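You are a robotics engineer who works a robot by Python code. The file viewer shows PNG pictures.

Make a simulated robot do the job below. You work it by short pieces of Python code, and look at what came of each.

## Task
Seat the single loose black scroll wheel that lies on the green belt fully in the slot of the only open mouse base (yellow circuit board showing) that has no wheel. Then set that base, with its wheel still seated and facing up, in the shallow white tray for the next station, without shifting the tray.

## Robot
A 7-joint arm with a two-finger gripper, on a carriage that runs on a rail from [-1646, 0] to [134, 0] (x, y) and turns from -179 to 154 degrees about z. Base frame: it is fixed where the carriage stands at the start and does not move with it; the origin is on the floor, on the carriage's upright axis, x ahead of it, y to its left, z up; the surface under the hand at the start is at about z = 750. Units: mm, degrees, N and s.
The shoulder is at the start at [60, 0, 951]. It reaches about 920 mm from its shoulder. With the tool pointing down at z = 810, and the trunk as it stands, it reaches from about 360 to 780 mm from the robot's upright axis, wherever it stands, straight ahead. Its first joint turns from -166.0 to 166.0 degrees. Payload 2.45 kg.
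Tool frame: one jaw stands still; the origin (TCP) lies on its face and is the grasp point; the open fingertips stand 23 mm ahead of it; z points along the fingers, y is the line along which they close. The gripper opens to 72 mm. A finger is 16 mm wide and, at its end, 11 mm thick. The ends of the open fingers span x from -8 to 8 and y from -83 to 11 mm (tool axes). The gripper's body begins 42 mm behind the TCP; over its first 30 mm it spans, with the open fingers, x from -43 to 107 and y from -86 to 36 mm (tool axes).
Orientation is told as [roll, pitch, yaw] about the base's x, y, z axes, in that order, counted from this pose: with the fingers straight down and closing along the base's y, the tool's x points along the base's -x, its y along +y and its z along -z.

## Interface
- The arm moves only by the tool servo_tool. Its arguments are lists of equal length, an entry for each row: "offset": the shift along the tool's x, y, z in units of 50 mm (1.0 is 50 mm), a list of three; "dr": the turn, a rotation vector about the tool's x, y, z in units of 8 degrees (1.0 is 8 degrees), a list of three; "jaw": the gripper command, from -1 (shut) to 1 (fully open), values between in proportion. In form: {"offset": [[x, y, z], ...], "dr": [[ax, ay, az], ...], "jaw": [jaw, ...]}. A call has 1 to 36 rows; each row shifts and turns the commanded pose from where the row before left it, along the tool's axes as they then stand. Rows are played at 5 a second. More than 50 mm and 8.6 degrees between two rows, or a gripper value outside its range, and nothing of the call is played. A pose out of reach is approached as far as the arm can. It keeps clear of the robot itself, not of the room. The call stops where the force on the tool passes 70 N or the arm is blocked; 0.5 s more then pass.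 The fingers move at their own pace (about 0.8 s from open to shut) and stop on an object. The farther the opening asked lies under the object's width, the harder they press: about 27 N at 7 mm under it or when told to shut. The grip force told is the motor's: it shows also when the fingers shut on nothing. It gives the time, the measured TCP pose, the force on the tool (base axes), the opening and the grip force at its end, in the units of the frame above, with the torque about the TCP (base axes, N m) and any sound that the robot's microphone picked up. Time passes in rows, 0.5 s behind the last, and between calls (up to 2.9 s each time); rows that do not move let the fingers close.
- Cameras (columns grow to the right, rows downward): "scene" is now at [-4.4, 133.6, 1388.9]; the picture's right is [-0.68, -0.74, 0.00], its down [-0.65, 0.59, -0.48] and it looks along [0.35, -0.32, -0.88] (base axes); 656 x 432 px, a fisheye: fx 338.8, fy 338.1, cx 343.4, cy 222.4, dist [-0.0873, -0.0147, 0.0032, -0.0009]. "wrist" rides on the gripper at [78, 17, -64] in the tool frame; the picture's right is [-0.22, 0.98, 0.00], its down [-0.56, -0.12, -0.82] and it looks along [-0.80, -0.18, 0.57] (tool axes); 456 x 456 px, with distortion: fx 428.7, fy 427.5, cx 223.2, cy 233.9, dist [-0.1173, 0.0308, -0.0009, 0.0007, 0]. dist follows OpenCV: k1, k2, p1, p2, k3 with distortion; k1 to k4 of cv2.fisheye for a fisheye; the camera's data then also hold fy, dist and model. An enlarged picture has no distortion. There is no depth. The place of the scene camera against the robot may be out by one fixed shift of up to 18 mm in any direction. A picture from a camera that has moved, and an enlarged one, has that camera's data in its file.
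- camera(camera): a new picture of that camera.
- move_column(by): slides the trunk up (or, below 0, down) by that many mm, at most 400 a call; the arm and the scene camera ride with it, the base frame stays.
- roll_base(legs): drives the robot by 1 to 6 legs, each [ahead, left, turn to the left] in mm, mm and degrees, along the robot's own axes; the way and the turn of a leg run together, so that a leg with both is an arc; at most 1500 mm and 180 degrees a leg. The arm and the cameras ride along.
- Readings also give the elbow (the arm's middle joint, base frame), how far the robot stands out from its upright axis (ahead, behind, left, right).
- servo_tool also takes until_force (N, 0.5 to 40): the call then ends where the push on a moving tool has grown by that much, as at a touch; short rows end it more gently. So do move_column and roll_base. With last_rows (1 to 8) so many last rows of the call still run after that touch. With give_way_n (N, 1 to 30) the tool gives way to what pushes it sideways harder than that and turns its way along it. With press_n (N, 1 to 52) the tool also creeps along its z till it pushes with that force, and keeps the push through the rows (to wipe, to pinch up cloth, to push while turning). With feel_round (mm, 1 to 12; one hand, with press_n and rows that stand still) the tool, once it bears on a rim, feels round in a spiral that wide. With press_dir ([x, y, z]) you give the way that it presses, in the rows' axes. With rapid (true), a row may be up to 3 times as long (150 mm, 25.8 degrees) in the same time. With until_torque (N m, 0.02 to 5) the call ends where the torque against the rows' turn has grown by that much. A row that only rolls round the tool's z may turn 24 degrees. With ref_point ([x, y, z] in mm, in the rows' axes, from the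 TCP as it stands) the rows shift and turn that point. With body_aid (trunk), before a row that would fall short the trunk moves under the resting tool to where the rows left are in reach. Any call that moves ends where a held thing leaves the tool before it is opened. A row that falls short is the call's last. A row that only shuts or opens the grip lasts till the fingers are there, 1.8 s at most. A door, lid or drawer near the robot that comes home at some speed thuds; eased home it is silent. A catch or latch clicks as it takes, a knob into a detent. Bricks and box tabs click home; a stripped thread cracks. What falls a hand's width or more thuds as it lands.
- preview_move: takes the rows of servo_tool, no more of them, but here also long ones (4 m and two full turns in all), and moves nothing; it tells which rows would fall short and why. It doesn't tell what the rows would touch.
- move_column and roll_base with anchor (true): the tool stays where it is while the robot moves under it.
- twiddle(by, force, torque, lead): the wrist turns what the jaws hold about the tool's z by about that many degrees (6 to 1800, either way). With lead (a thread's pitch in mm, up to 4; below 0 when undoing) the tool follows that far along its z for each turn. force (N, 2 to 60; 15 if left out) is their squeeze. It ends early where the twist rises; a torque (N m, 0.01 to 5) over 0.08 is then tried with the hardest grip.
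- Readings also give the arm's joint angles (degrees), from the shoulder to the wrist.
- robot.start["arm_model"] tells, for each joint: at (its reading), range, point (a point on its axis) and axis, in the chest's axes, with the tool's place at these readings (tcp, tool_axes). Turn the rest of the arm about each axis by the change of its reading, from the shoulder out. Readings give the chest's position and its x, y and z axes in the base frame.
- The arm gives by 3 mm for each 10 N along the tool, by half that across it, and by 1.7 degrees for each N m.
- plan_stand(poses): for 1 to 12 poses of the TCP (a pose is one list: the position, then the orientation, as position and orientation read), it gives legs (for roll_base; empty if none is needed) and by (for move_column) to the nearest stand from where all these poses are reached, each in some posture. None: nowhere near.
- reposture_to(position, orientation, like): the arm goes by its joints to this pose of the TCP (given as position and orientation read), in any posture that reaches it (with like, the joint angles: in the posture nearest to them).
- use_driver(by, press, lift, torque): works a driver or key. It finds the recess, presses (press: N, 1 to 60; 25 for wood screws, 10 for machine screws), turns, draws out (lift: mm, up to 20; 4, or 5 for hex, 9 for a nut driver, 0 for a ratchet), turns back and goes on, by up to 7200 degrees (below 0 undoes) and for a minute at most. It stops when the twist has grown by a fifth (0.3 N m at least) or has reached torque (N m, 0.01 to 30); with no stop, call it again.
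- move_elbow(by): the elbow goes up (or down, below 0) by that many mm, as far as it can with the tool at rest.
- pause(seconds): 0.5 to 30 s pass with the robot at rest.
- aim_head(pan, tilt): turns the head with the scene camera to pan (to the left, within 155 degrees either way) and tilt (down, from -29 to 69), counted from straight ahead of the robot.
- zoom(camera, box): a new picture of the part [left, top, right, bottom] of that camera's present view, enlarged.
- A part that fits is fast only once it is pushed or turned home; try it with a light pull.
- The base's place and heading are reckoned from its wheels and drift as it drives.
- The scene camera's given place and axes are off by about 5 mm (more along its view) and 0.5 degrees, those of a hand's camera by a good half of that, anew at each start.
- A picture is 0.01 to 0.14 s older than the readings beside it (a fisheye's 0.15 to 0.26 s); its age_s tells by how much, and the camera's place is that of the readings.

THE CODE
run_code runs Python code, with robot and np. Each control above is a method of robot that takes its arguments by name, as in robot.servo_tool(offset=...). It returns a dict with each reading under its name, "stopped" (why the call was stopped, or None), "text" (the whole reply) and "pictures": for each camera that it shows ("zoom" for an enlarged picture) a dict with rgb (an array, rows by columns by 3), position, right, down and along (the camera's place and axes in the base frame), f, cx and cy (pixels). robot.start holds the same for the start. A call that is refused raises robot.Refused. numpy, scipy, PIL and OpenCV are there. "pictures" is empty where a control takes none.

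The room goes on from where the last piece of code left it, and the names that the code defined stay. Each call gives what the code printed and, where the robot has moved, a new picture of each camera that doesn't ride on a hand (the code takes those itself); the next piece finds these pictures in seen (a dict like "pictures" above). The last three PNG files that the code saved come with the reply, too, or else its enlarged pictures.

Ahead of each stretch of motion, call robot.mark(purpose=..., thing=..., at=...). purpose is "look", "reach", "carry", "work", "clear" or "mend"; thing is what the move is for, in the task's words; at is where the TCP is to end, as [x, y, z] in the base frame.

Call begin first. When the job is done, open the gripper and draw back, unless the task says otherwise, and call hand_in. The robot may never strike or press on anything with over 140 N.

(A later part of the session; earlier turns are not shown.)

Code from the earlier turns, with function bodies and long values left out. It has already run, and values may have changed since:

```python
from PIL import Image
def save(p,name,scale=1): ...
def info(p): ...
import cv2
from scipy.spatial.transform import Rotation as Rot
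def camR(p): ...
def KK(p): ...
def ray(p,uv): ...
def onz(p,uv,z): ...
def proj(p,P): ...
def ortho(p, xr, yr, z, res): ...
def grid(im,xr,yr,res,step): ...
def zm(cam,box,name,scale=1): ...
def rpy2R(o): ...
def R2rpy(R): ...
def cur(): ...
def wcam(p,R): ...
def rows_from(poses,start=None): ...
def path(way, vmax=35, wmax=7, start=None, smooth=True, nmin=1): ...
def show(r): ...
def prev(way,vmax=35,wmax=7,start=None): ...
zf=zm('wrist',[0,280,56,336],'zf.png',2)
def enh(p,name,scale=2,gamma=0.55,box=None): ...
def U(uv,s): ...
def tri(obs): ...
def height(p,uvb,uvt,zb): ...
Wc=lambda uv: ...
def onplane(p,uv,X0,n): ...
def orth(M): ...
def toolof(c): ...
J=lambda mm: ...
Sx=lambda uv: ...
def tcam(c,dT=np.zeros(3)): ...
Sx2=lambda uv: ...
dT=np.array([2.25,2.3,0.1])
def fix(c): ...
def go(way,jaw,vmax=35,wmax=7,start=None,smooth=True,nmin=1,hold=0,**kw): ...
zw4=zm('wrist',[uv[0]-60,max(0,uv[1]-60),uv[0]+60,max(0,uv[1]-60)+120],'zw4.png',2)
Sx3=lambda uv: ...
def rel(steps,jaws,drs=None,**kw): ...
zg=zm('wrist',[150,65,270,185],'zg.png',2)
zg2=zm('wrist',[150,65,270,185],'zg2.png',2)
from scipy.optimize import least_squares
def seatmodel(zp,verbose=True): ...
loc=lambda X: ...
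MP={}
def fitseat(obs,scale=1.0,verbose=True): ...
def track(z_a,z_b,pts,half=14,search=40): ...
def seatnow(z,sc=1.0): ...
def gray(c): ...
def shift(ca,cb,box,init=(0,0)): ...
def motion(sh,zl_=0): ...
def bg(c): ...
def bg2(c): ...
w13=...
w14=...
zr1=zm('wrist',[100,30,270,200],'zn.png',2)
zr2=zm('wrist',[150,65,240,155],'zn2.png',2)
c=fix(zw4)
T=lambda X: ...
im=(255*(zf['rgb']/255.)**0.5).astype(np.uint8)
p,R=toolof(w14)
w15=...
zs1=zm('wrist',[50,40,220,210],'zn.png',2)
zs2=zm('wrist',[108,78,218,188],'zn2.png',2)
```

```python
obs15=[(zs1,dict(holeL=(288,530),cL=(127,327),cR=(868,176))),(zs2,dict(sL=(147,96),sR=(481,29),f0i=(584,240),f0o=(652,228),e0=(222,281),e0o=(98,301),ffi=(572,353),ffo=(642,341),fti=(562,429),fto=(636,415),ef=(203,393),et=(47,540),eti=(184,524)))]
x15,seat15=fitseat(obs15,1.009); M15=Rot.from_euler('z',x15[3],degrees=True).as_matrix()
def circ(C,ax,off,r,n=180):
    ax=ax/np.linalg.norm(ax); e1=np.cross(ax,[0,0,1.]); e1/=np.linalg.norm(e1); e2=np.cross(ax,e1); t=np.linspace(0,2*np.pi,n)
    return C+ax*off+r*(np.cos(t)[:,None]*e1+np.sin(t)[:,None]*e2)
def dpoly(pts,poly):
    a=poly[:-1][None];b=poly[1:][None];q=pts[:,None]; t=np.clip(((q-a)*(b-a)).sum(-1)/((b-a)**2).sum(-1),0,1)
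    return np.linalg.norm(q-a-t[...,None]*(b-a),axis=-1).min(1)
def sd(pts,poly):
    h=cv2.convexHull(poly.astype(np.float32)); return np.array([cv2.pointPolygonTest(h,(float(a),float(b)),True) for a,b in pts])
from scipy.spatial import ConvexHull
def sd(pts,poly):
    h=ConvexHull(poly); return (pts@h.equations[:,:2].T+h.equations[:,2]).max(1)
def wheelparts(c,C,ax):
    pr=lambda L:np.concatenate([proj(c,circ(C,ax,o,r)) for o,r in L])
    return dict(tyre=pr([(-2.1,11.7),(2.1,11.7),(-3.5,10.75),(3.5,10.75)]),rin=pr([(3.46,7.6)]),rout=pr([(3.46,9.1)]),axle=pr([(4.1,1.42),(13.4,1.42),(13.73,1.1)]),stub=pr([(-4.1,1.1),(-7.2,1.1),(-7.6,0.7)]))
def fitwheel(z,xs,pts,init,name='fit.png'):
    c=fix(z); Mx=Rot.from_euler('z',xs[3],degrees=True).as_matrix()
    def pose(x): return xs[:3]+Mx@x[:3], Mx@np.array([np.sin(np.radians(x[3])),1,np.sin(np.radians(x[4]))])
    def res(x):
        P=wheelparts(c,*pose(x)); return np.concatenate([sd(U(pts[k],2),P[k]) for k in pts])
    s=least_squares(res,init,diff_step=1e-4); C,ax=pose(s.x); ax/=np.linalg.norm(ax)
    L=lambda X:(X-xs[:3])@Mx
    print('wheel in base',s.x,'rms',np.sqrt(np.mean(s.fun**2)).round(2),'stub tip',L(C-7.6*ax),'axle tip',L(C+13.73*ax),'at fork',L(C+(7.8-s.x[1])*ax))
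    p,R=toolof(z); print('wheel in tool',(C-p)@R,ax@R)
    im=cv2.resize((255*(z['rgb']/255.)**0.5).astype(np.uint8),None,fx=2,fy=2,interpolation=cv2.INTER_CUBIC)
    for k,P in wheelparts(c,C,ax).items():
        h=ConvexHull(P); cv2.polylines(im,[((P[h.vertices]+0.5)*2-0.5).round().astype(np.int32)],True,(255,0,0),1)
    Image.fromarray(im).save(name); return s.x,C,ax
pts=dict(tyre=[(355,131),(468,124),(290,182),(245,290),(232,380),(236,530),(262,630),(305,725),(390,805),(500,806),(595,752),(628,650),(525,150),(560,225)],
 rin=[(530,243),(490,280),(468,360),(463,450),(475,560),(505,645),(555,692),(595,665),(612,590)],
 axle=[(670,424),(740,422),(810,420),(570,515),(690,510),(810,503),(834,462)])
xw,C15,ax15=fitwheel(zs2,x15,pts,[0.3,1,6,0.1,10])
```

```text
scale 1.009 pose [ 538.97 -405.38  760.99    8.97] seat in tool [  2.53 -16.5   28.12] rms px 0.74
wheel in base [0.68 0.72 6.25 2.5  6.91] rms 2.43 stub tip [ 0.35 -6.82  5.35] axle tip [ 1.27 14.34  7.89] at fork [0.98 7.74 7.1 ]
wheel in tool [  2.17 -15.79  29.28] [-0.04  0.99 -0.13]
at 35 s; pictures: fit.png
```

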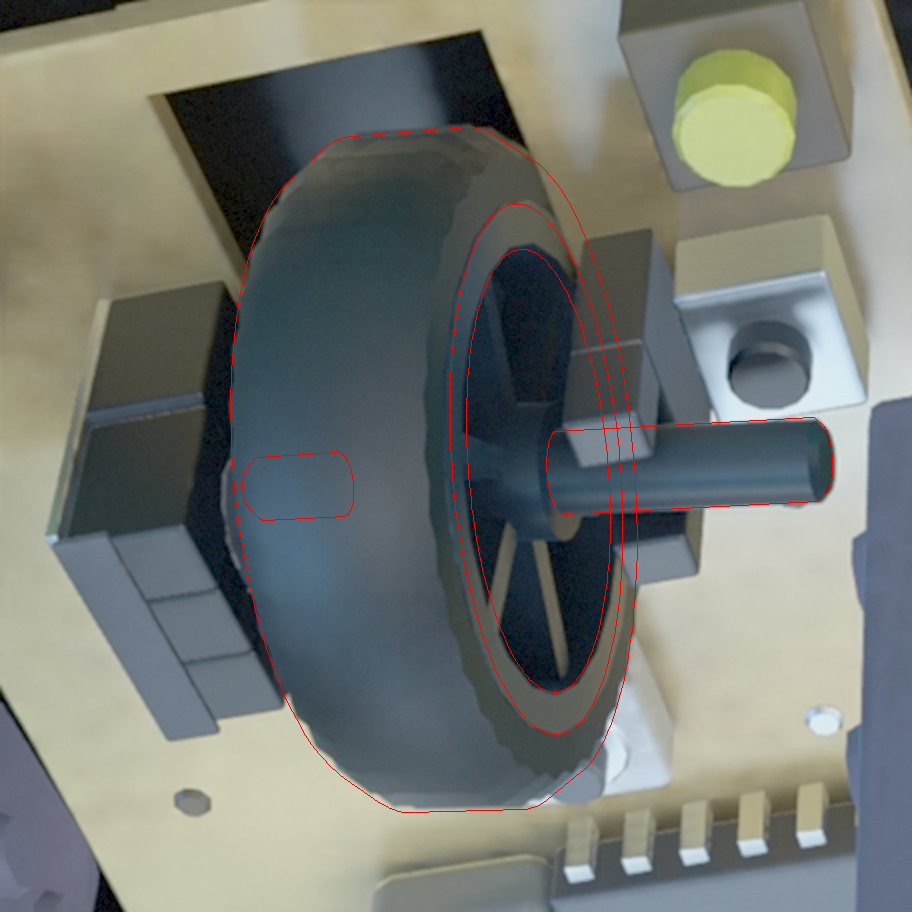

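```python
p,R=toolof(w15)
robot.mark(purpose="mend",thing="scroll wheel: pinch it again after its stub slipped from the hole",at=(p+R@[0.2,-12.4,-0.5]).tolist())
r,w16=rel([(0.1,-2.5,-0.2),(0.1,-4.5,-0.1),(0,-3.5,0),(0,-1.6,0),(0,-0.5,0),(0,0,0),(0,0,0),(0,0,0),(0,0,0),(0,0,0)],[J(32),J(28),J(23),J(18),J(13),J(13),-1,-1,-1,-1],drs=[(0.2,0,0),(0.3,0,0),(0.3,0,0)]+[(0,0,0)]*7,ref_point=[1.5,0,29.3])
zu1=zm('wrist',[100,30,270,200],'zn.png',2); enh(zu1,'zn.png',2,0.55)
zu2=zm('wrist',[150,65,240,155],'zn2.png',2); enh(zu2,'zn2.png',2,0.5)
zu3=zm('wrist',[150,65,270,185],'zg2.png',2); enh(zu3,'zg2.png',2,0.5)
seatnow(zu1,1.009)
```

```text
10 rows; t: 38.5 | position: [540.9, -401.8, 797.3] | orientation: [-1.1, -0.4, 8.7] | ft_force: [-0.3, -0.8, 1.1] | mean force: [0.08, -0.32, 0.42] | torque: [-0.02, 0.02, 0.0] | finger_gap: 6.6 | grip_force: 26.3 | joint angles: [37.5, 54.1, -4.0, 76.3, -11.5, 57.0, -66.2] | elbow: [339.6, -217.4, 1158.8] | joints allow a turn about the tool's z of: [330.0, -130.0]
tool [ 540.82 -401.3   797.28] [-1.17 -0.38  8.71]
zn.png f 1099.4 (456, 456, 3)
zn2.png f 2090.2 (456, 456, 3)
zg2.png f 1578.9 (456, 456, 3)
{'holeL': (8, 30), 'cL': (2, 32), 'cR': (10, 26), 'sL': (4, 30), 'sR': (5, 29), 'f0o': (10, 28)}
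scale 1.009 pose [ 540.06 -405.55  760.86    9.03] seat in tool [ 1.29 -3.47 29.07] rms px 0.45
at 39 s; pictures: scene, zn.png, zn2.png, zg2.png
```

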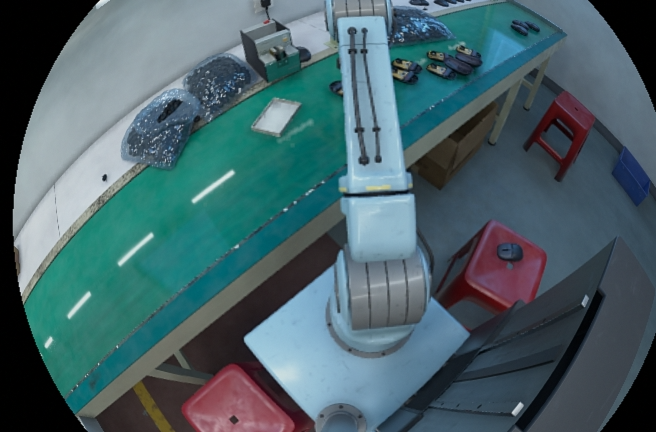

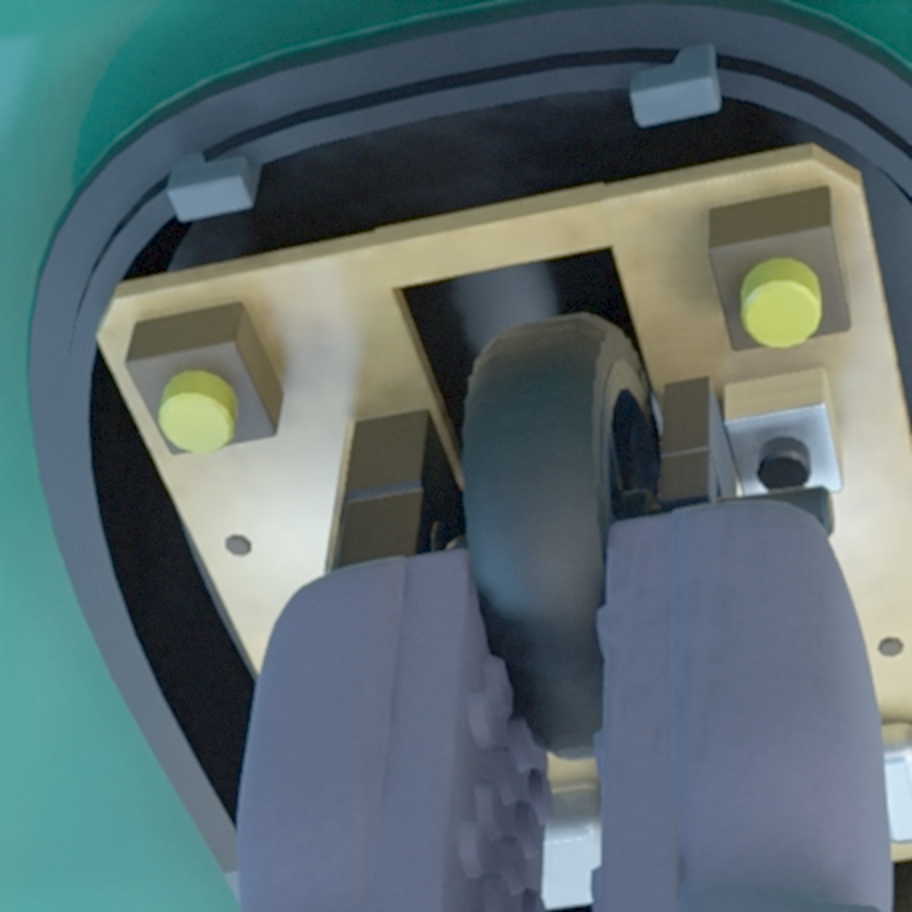

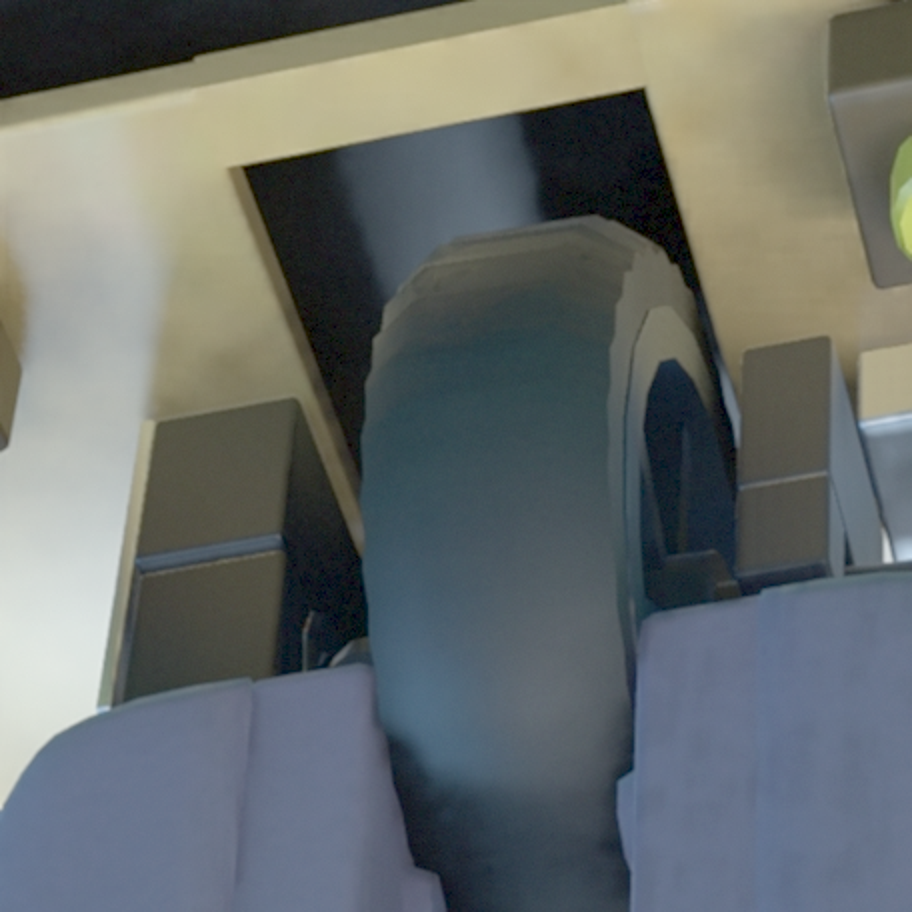

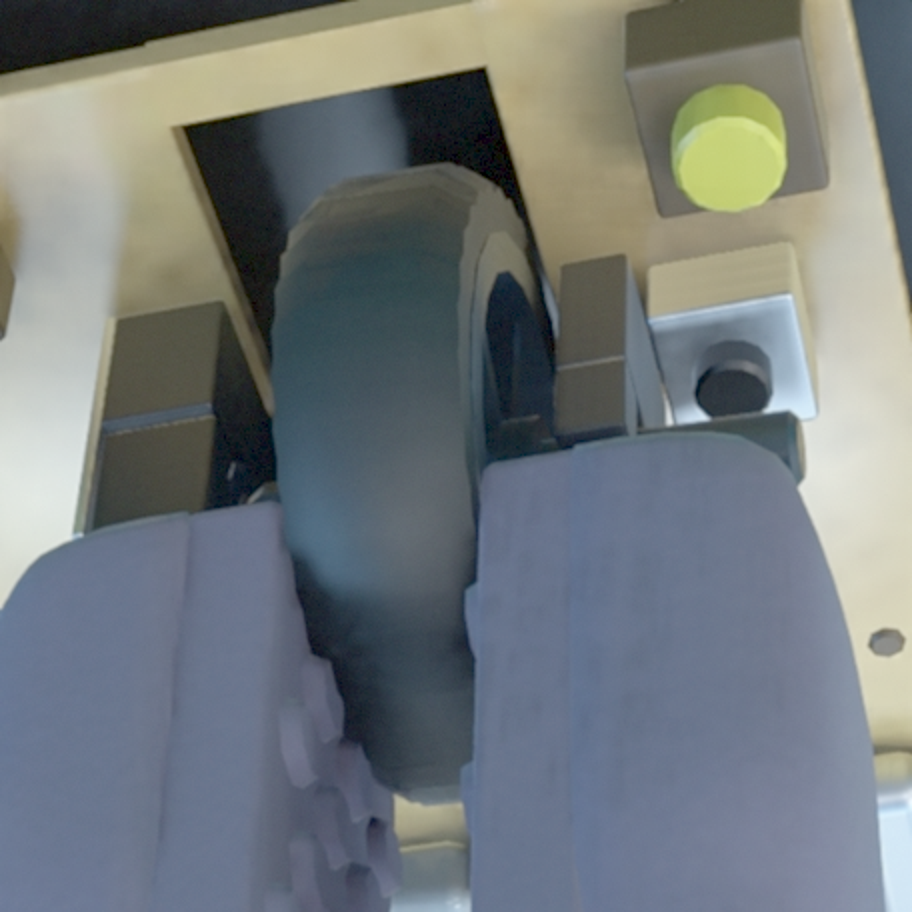

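```python
def wheelparts(c,C,ax,Rt=11.65,Rc=10.6):
    pr=lambda L:np.concatenate([proj(c,circ(C,ax,o,r)) for o,r in L])
    return dict(tyre=pr([(-2.1,Rt),(2.1,Rt),(-3.5,Rc),(3.5,Rc)]),rin=pr([(3.52,7.65)]),rout=pr([(3.52,9.15)]),axle=pr([(4.1,1.42),(13.4,1.42),(13.73,1.1)]),stub=pr([(-4.1,1.1),(-7.2,1.1),(-7.6,0.7)]))
def fitw_tool(z,pts,name,zprior=None,yawprior=None):
    c=tcam(z,dT)
    def pose(x): return x[:3], np.array([np.sin(np.radians(x[3])),1,np.sin(np.radians(x[4]))])
    def res(x):
        P=wheelparts(c,*pose(x)); r=[sd(U(pts[k],2),P[k])*(3 if k in('axle','stub') else 1) for k in pts]
        if zprior: r.append([(x[2]-zprior)*30])
        if yawprior is not None: r.append([(x[3]-yawprior)*30])
        return np.concatenate(r)
    s=least_squares(res,[1.5,-2.7,29.3,0.1,-1],diff_step=1e-4); print(name,s.x,'rms',np.sqrt(np.mean(s.fun**2)).round(2))
    im=cv2.resize((255*(z['rgb']/255.)**0.5).astype(np.uint8),None,fx=2,fy=2,interpolation=cv2.INTER_CUBIC)
    for k,P in wheelparts(c,*pose(s.x)).items():
        h=ConvexHull(P); cv2.polylines(im,[((P[h.vertices]+0.5)*2-0.5).round().astype(np.int32)],True,(255,0,0),1)
    Image.fromarray(im).save(name); return s.x
p0=dict(tyre=[(298,188),(407,164),(455,190),(260,237),(253,320),(262,420),(277,520),(410,806),(450,804),(500,300),(525,400)],rin=[(470,270),(461,320),(466,390),(495,320),(513,390)],axle=[(520,438),(645,414),(768,390),(781,428)],stub=[(245,499),(268,495)])
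pa=dict(tyre=[(318,180),(425,158),(480,190),(268,235),(262,320),(266,420),(278,520),(400,798),(445,801),(520,300),(545,400)],rin=[(483,265),(472,320),(474,390),(510,310),(530,390)],axle=[(530,434),(650,415),(778,394),(793,430)],stub=[(250,490),(238,505)])
pb=dict(tyre=[(340,181),(450,163),(500,190),(290,230),(274,320),(272,420),(282,520),(405,800),(450,803),(538,290),(554,360)],rin=[(505,272),(487,330),(484,400),(530,305),(548,370)],axle=[(640,432),(715,421),(793,411),(805,450)],stub=[(268,482),(250,500)])
for z,pp,n in((zg,p0,'f0.png'),(zg2,pa,'fa.png'),(zu3,pb,'fb.png')):
    fitw_tool(z,pp,n,29.3,0); fitw_tool(z,pp,n)
```

```text
f0.png [ 1.31 -3.04 29.28 -0.02  1.79] rms 1.61
f0.png [ 1.95 -2.94 28.5  -0.69  2.27] rms 1.3
fa.png [ 1.46 -2.64 29.29 -0.01 -0.37] rms 1.58
fa.png [ 1.69 -2.59 28.99 -0.22 -0.19] rms 1.57
fb.png [ 1.21 -2.23 29.3  -0.06 -3.99] rms 2.49
fb.png [ 1.35 -2.21 29.15 -1.   -3.22] rms 2.12
at 39 s; pictures: f0.png, fa.png, fb.png
```

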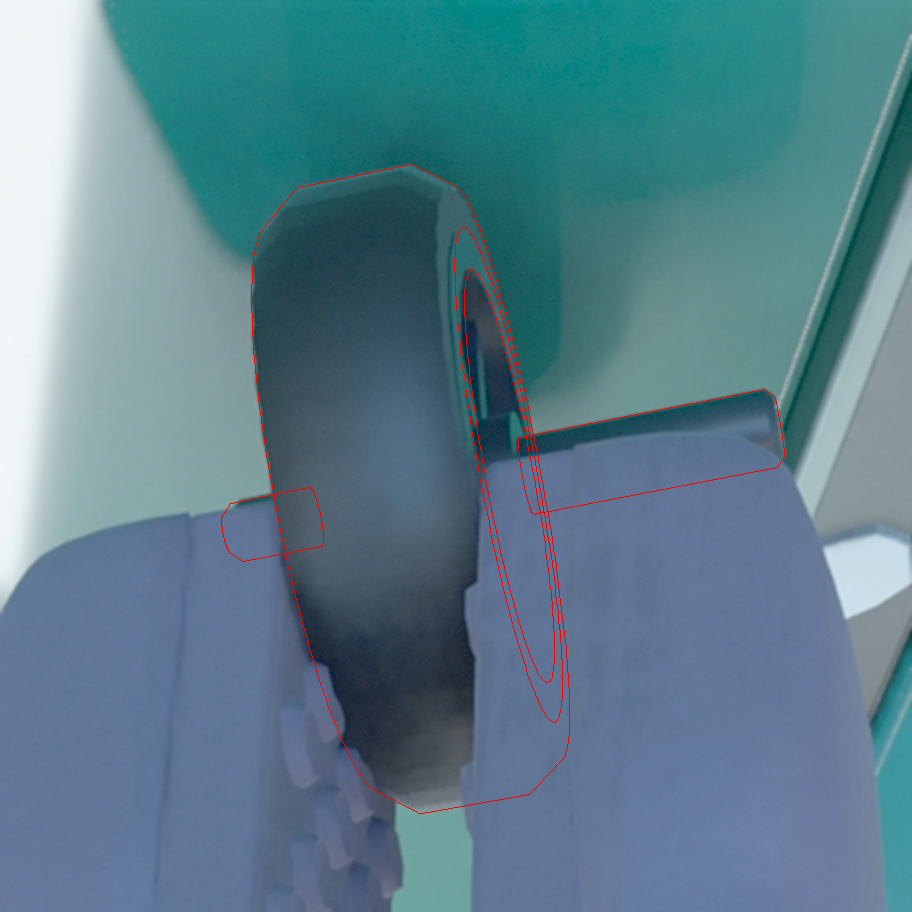

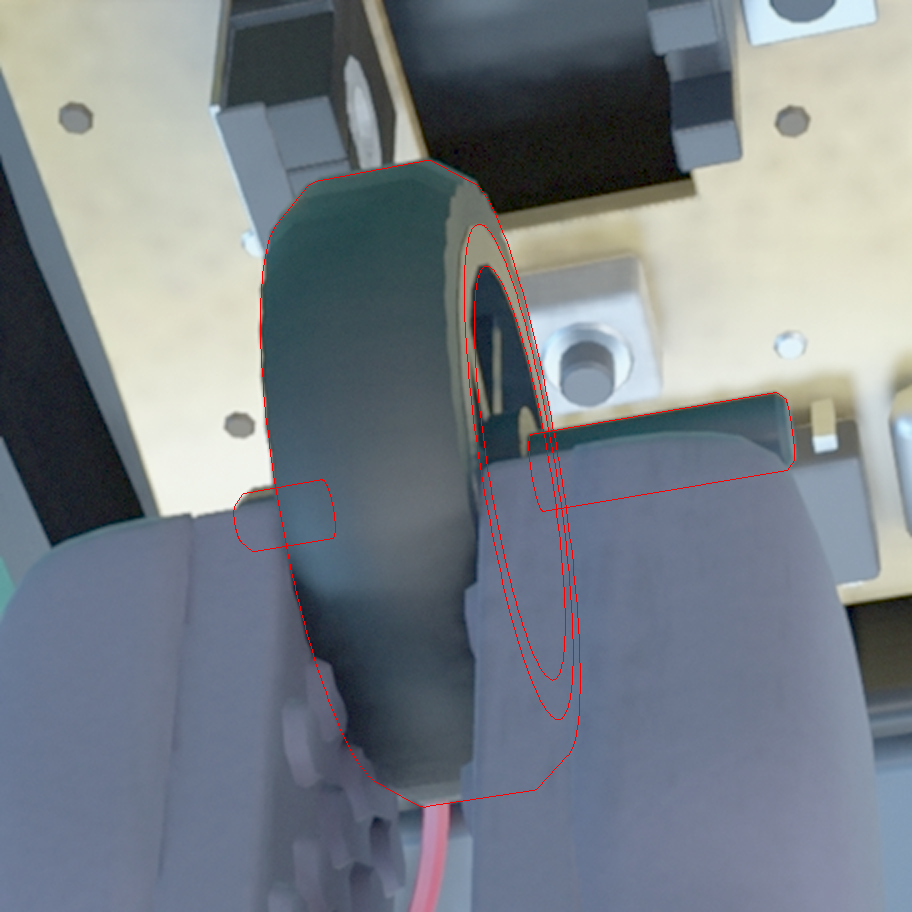

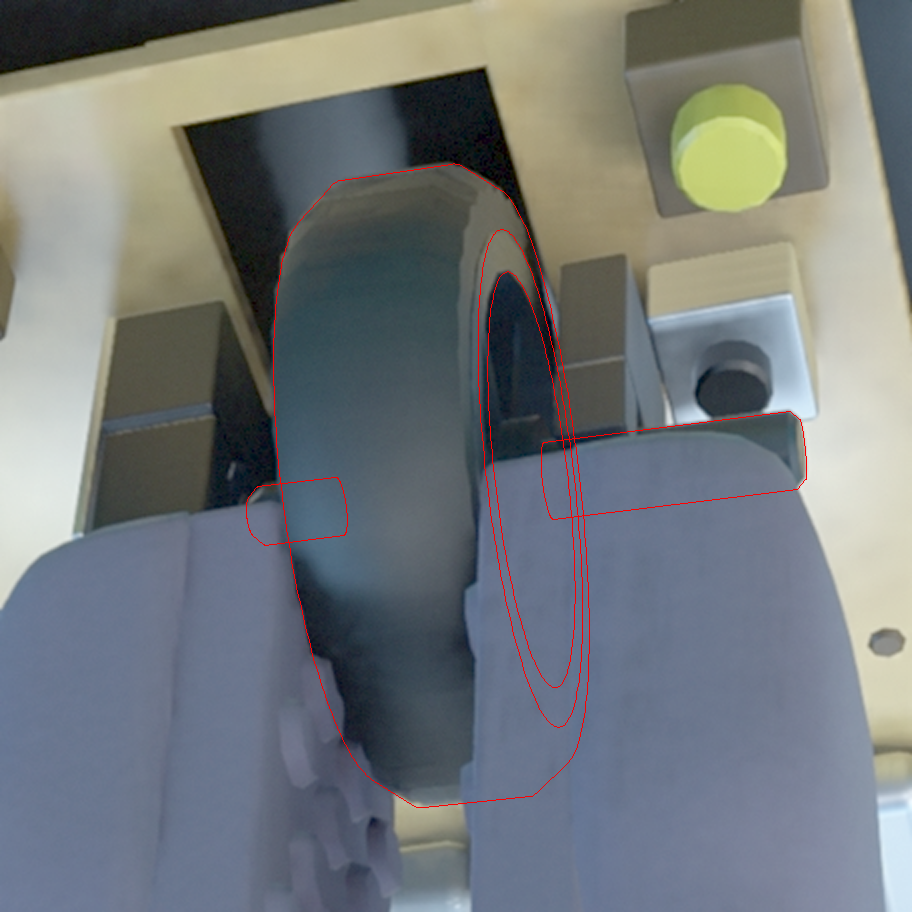

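```python
p,R=toolof(w16)
robot.mark(purpose="work",thing="scroll wheel: level its axle and bear on the fork",at=(p+R@[0,1.9,0]).tolist())
r,w17=rel([(0,0.15,0),(0,0.15,0),(0,0,0),(0,0,0.2),(0,0,0.3),(0,0,0.3),(0,0,0),(0,0,0),(0,0,0)],-1,drs=[(0.6,0,0),(1.0,0,0),(1.0,0,0),(0.6,0,0),(0.2,0,0)]+[(0,0,0)]*4,until_force=8,ref_point=[1.0,5.5,30.2])
def shots():
    a_=zm('wrist',[100,30,270,200],'zn.png',2); enh(a_,'zn.png',2,0.55)
    b_=zm('wrist',[150,65,240,155],'zn2.png',2); enh(b_,'zn2.png',2,0.45)
    c_=zm('wrist',[150,65,270,185],'zg2.png',2); enh(c_,'zg2.png',2,0.5)
    seatnow(a_,1.009); print('wheel shift',{k:(v[0]-q[0],v[1]-q[1]) for (k,v),q in zip(track(zu3,c_,dict(tip=(793,418),rim=(500,262)),half=8,search=14).items(),[(793,418),(500,262)])})
    return a_,b_,c_
zv=shots()
```

```text
9 rows; t: 40.5 | position: [541.6, -398.3, 796.0] | orientation: [-3.9, -0.1, 8.6] | ft_force: [0.6, -0.6, 2.3] | mean force: [-0.21, -0.46, 2.49] | torque: [0.01, 0.01, 0.0] | finger_gap: 6.6 | grip_force: 26.3 | joint angles: [35.8, 53.2, -5.5, 78.5, -11.5, 53.0, -63.4] | elbow: [340.7, -207.4, 1164.2] | joints allow a turn about the tool's z of: [320.0, -130.0]
tool [ 541.07 -398.56  796.18] [-4.09 -0.07  8.69]
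zn.png f 1099.4 (456, 456, 3)
zn2.png f 2090.2 (456, 456, 3)
zg2.png f 1578.9 (456, 456, 3)
{'holeL': (11, 9), 'cL': (8, 8), 'cR': (15, 27), 'sL': (8, 16), 'sR': (8, 22), 'f0o': (11, 25)}
scale 1.009 pose [ 539.98 -404.53  759.8     8.81] seat in tool [ 1.71 -3.63 29.29] rms px 0.41
wheel shift {'tip': (-1, -1), 'rim': (-1, 0)}
at 41 s; pictures: scene, zn.png, zn2.png, zg2.png
```

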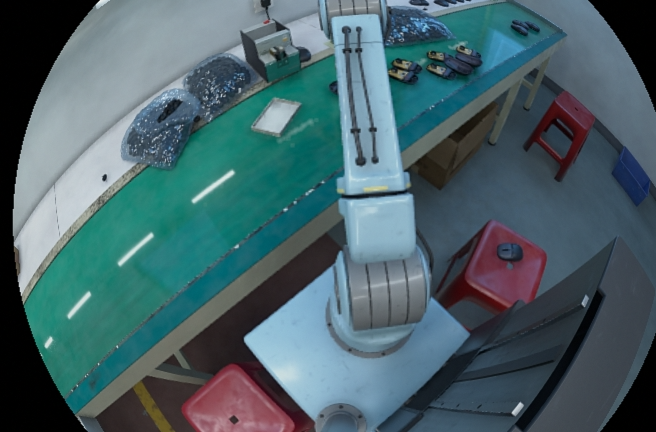

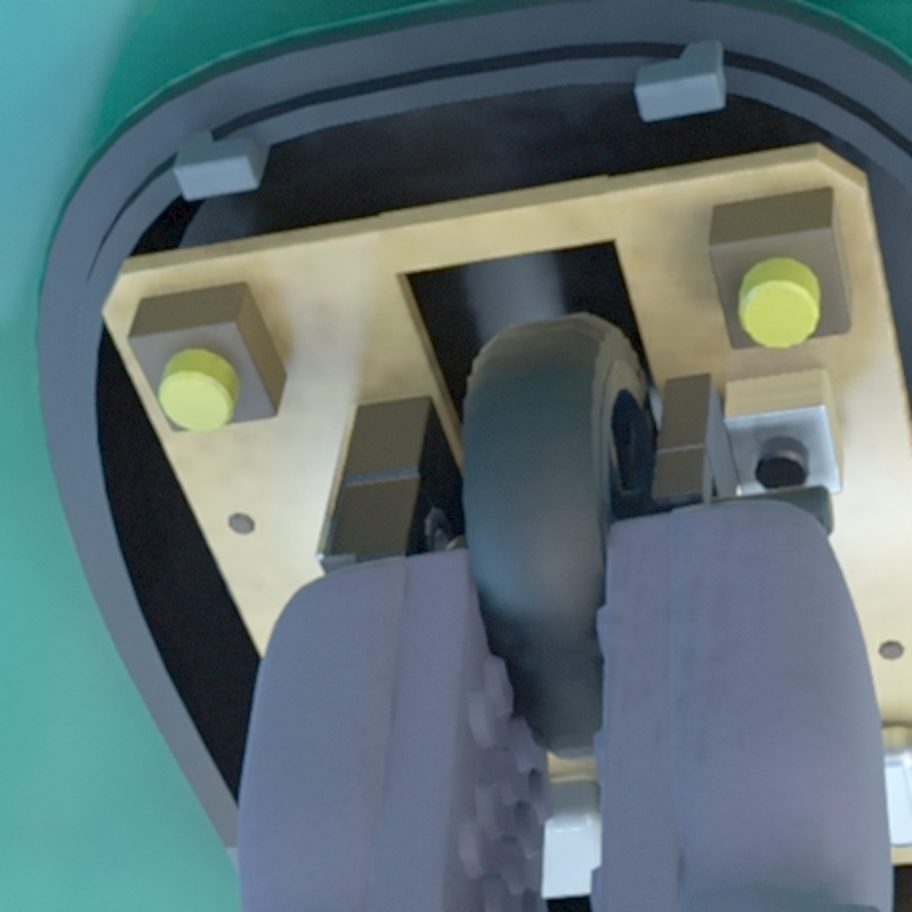

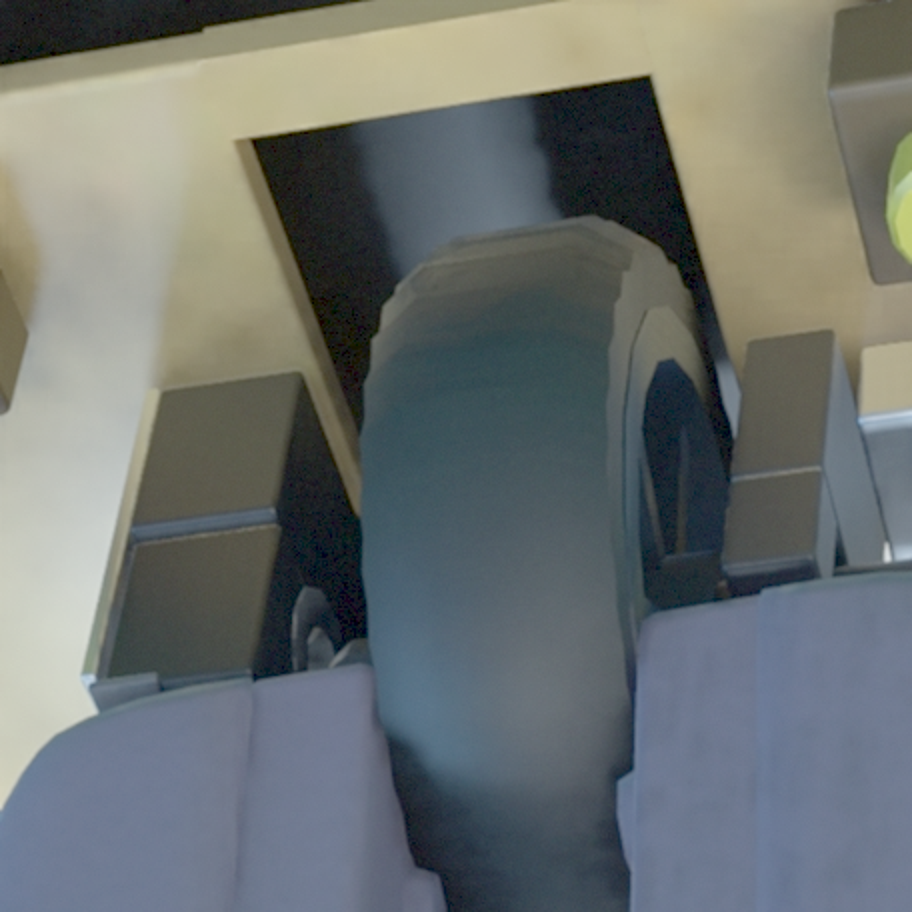

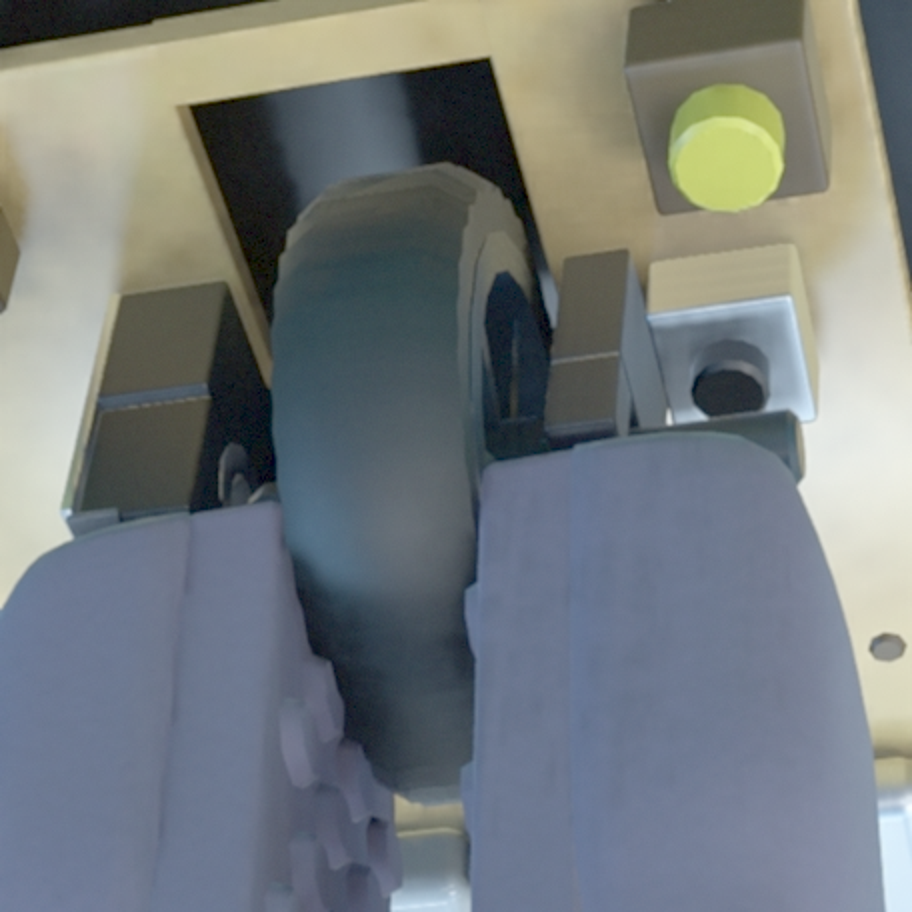

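```python
p,R=toolof(w17); Mb=Rot.from_euler('z',8.8,degrees=True).as_matrix()
robot.mark(purpose="work",thing="scroll wheel: push its stub home into the encoder",at=(p+Mb@[-0.3,-3.5,0]).tolist())
stp=[(-0.15,-0.3,-0.3),(-0.15,-0.6,-0.4),(0,-0.7,-0.3),(0,-0.7,-0.2),(0,-0.7,0),(0,-0.7,0),(0,-0.6,0),(0,-0.4,0),(0,-0.2,0),(0,0,0),(0,0,0),(0,0,0)]
r,w18=rel([R.T@Mb@np.array(s) for s in stp],-1,until_force=8)
zx=shots()
```

```text
12 rows; t: 43.1 | position: [541.2, -403.5, 796.4] | orientation: [-4.3, 0.1, 8.7] | ft_force: [-0.9, 1.5, 2.1] | mean force: [-0.48, 1.65, 3.24] | torque: [0.03, 0.01, 0.01] | finger_gap: 6.6 | grip_force: 26.3 | joint angles: [36.0, 53.5, -5.6, 77.8, -11.8, 53.3, -63.5] | elbow: [340.6, -209.3, 1160.6] | joints allow a turn about the tool's z of: [320.0, -130.0]
tool [ 541.2  -402.39  797.18] [-4.47 -0.03  8.75]
zn.png f 1099.4 (456, 456, 3)
zn2.png f 2090.2 (456, 456, 3)
zg2.png f 1578.9 (456, 456, 3)
{'holeL': (40, 10), 'cL': (36, 9), 'cR': (42, 22), 'sL': (35, 15), 'sR': (35, 19), 'f0o': (39, 22)}
scale 1.009 pose [ 540.06 -407.01  760.77    9.68] seat in tool [ 1.54 -2.1  29.24] rms px 0.42
wheel shift {'tip': (2, 5), 'rim': (-1, 0)}
at 43 s; pictures: scene, zn.png, zn2.png, zg2.png
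```

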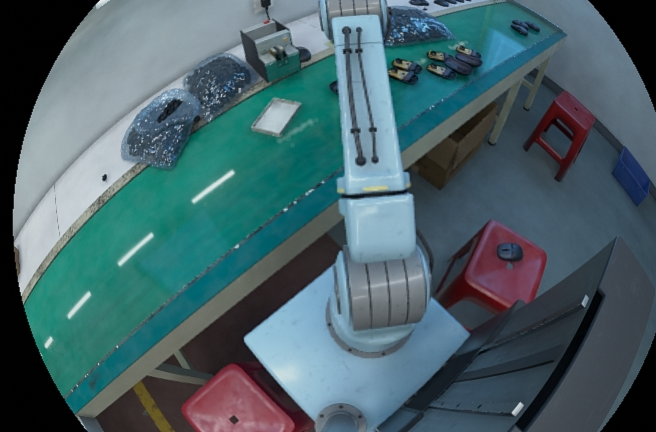

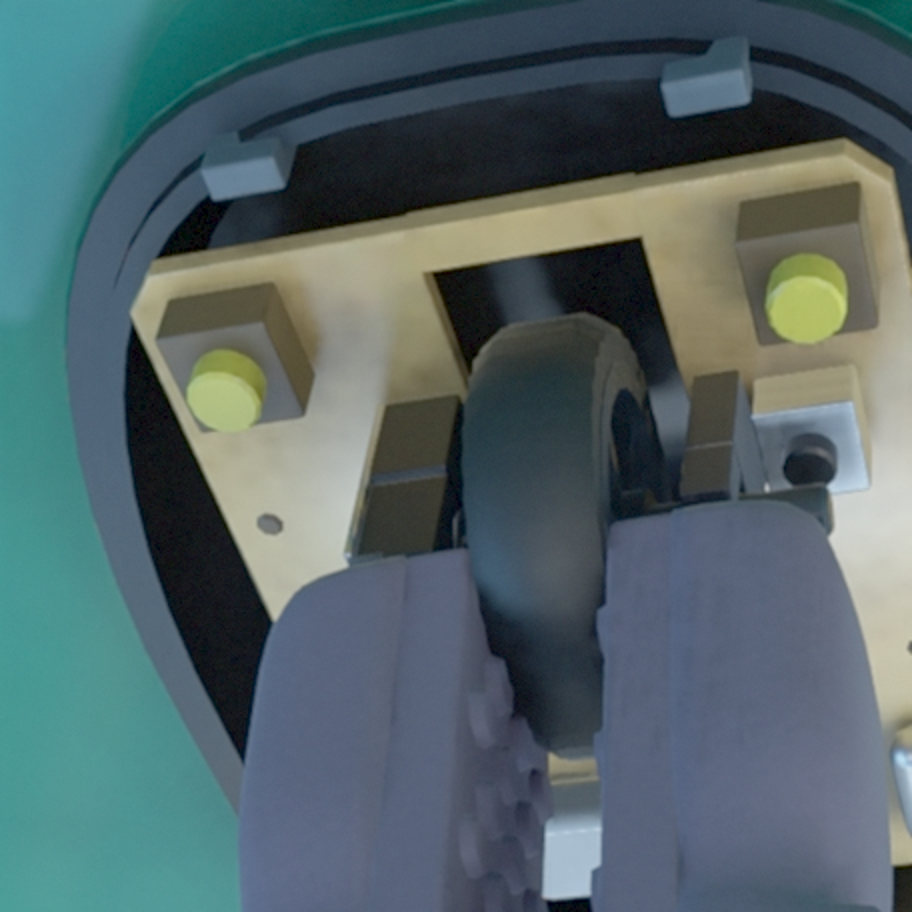

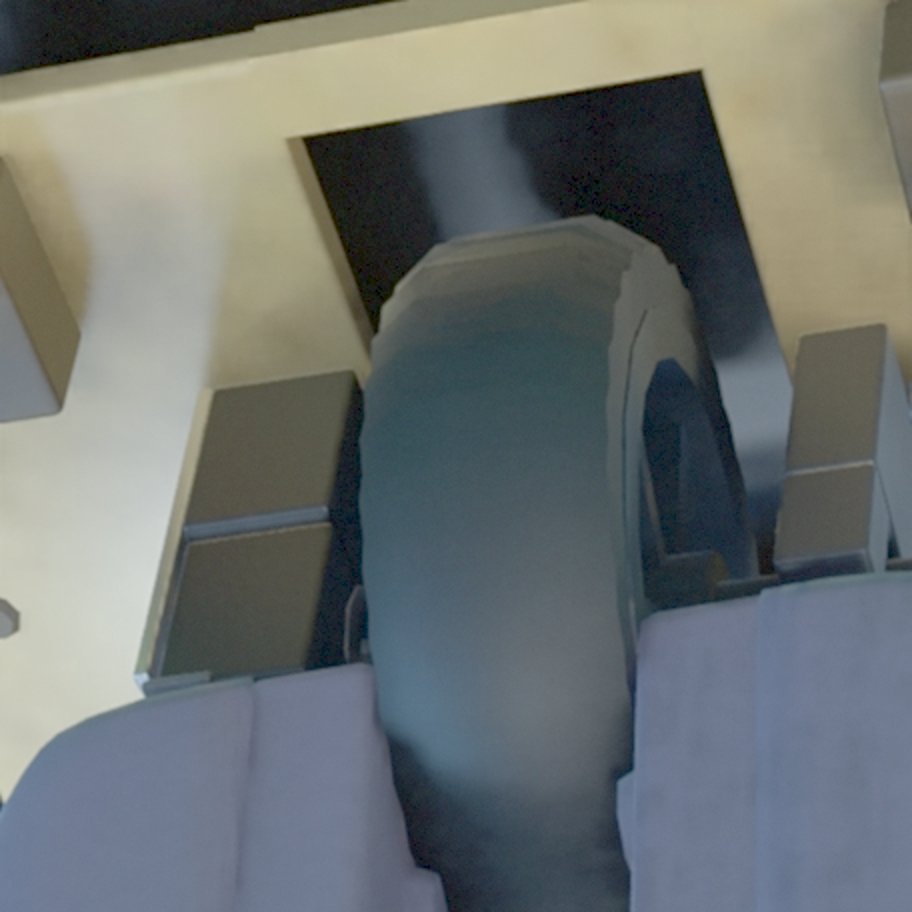

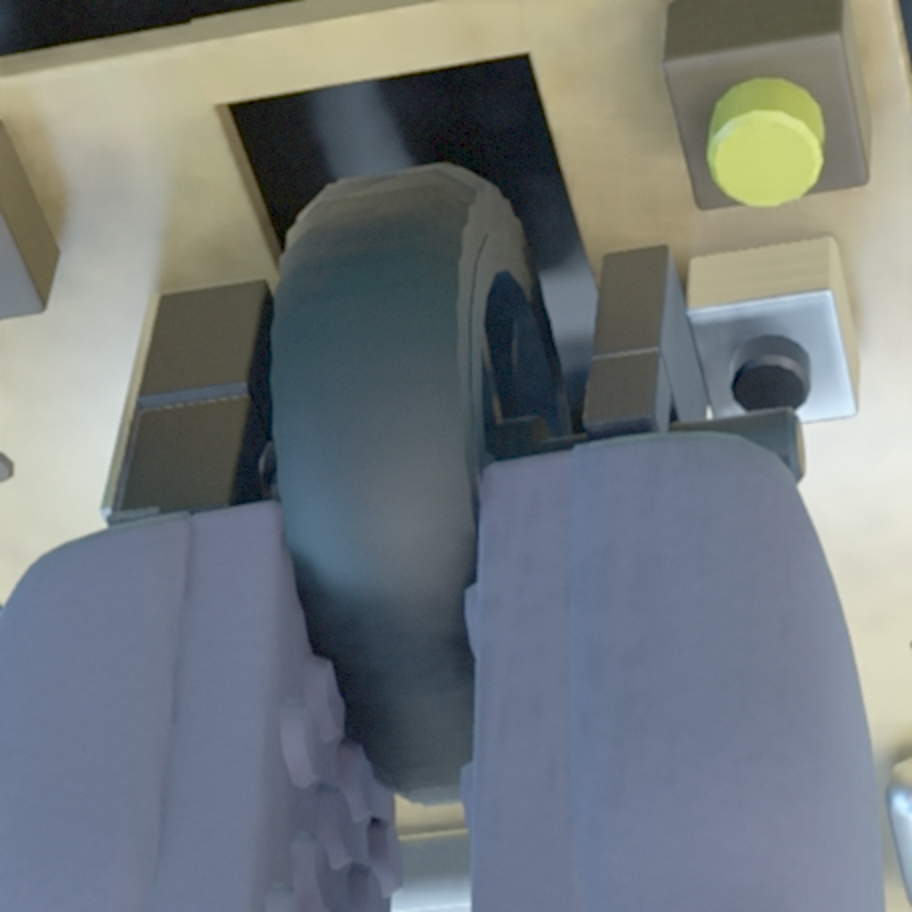

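```python
cf=fix(zf); Z=lambda uv:U(uv,4)+[0,120]
sc=1.009
mp=np.array([(12.3,-5.88,0),(-12.3,-5.88,0),(5.2,-11.11,0),(-4.7,-11.11,0),(5.2,-11.15,11.89),(-4.66,-11.15,11.89),(5.2,-9.03,12.0),(-4.66,-9.03,12.0),MP['holeL'],MP['cL']])*sc
uv=Z([(84,77),(724,516),(357,134),(613,308),(153,392),(428,576),(122,428),(385,608),(581,248),(1008,296)])
mp=mp[:-1]; uv=uv[:-1]
def resb(x):
    Mx=Rot.from_euler('z',x[3],degrees=True).as_matrix(); return (proj(cf,x[:3]+mp@Mx.T)-uv).ravel()
q0=onz(cf,uv[:2],760); d=q0[0]-q0[1]
s=least_squares(resb,np.r_[q0.mean(0),np.degrees(np.arctan2(d[1],d[0]))]); xf=s.x; print(xf,s.fun.round(1))
Mf=Rot.from_euler('z',xf[3],degrees=True).as_matrix()
ptsf=dict(rin=Z([(205,258),(130,274),(65,320),(35,380),(33,470),(60,545),(125,625),(200,665),(290,683),(385,670),(450,615),(495,540)]),
 rout=Z([(190,217),(100,240),(30,300),(10,530),(70,625),(150,683),(250,718),(340,722),(450,685),(520,600),(545,500)]),
 ch=Z([(60,665),(150,725),(250,760),(340,765),(450,735),(545,650),(585,520),(170,178),(60,220)]))
def resw(x,free=True):
    C=xf[:3]+Mf@x[:3]; ax=Mf@(np.array([np.sin(np.radians(x[3])),1,np.sin(np.radians(x[4]))]) if free else np.array([0,1.,0]))
    return np.concatenate([sd(ptsf[k],proj(cf,circ(C,ax,-3.5,r_))) for k,r_ in zip(ptsf,x[5:8])])
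for zc in (6.5,7.0,7.4):
    s=least_squares(lambda y:resw(np.r_[y[0],y[1],zc,y[2:]]),[0.3,-1,0.1,0.1,7.65,9.15,10.7],diff_step=1e-4); print(zc,s.x,np.sqrt(np.mean(s.fun**2)))
zA=zm('scene',[385,50,425,90],'zA.png',1); enh(zA,'zA.png',9,0.5,(190,215,310,395))
zB=zm('scene',[420,35,470,85],'zB.png',1); enh(zB,'zB.png',2,0.5)
```

```text
[ 549.04 -611.69  741.98 -168.98] [  4.6   5.4 -11.5   5.3   0.8   7.7  -5.3   8.7   7.    3.6  -2.2   2.4
   5.2   1.5  -1.1   1.2   2.1 -35.6]
6.5 [-0.14 -0.75 -4.31  0.57  8.18  9.69 11.19] 0.6109323220704281
7.0 [ 0.01 -1.4  -4.31  0.57  8.17  9.67 11.17] 0.6109323220704821
7.4 [ 0.13 -1.92 -4.31  0.57  8.16  9.66 11.15] 0.6109323220704205
zA.png f 2447.2 (656, 656, 3)
zB.png f 2447.2 (656, 656, 3)
at 43 s; pictures: zA.png, zB.png
```

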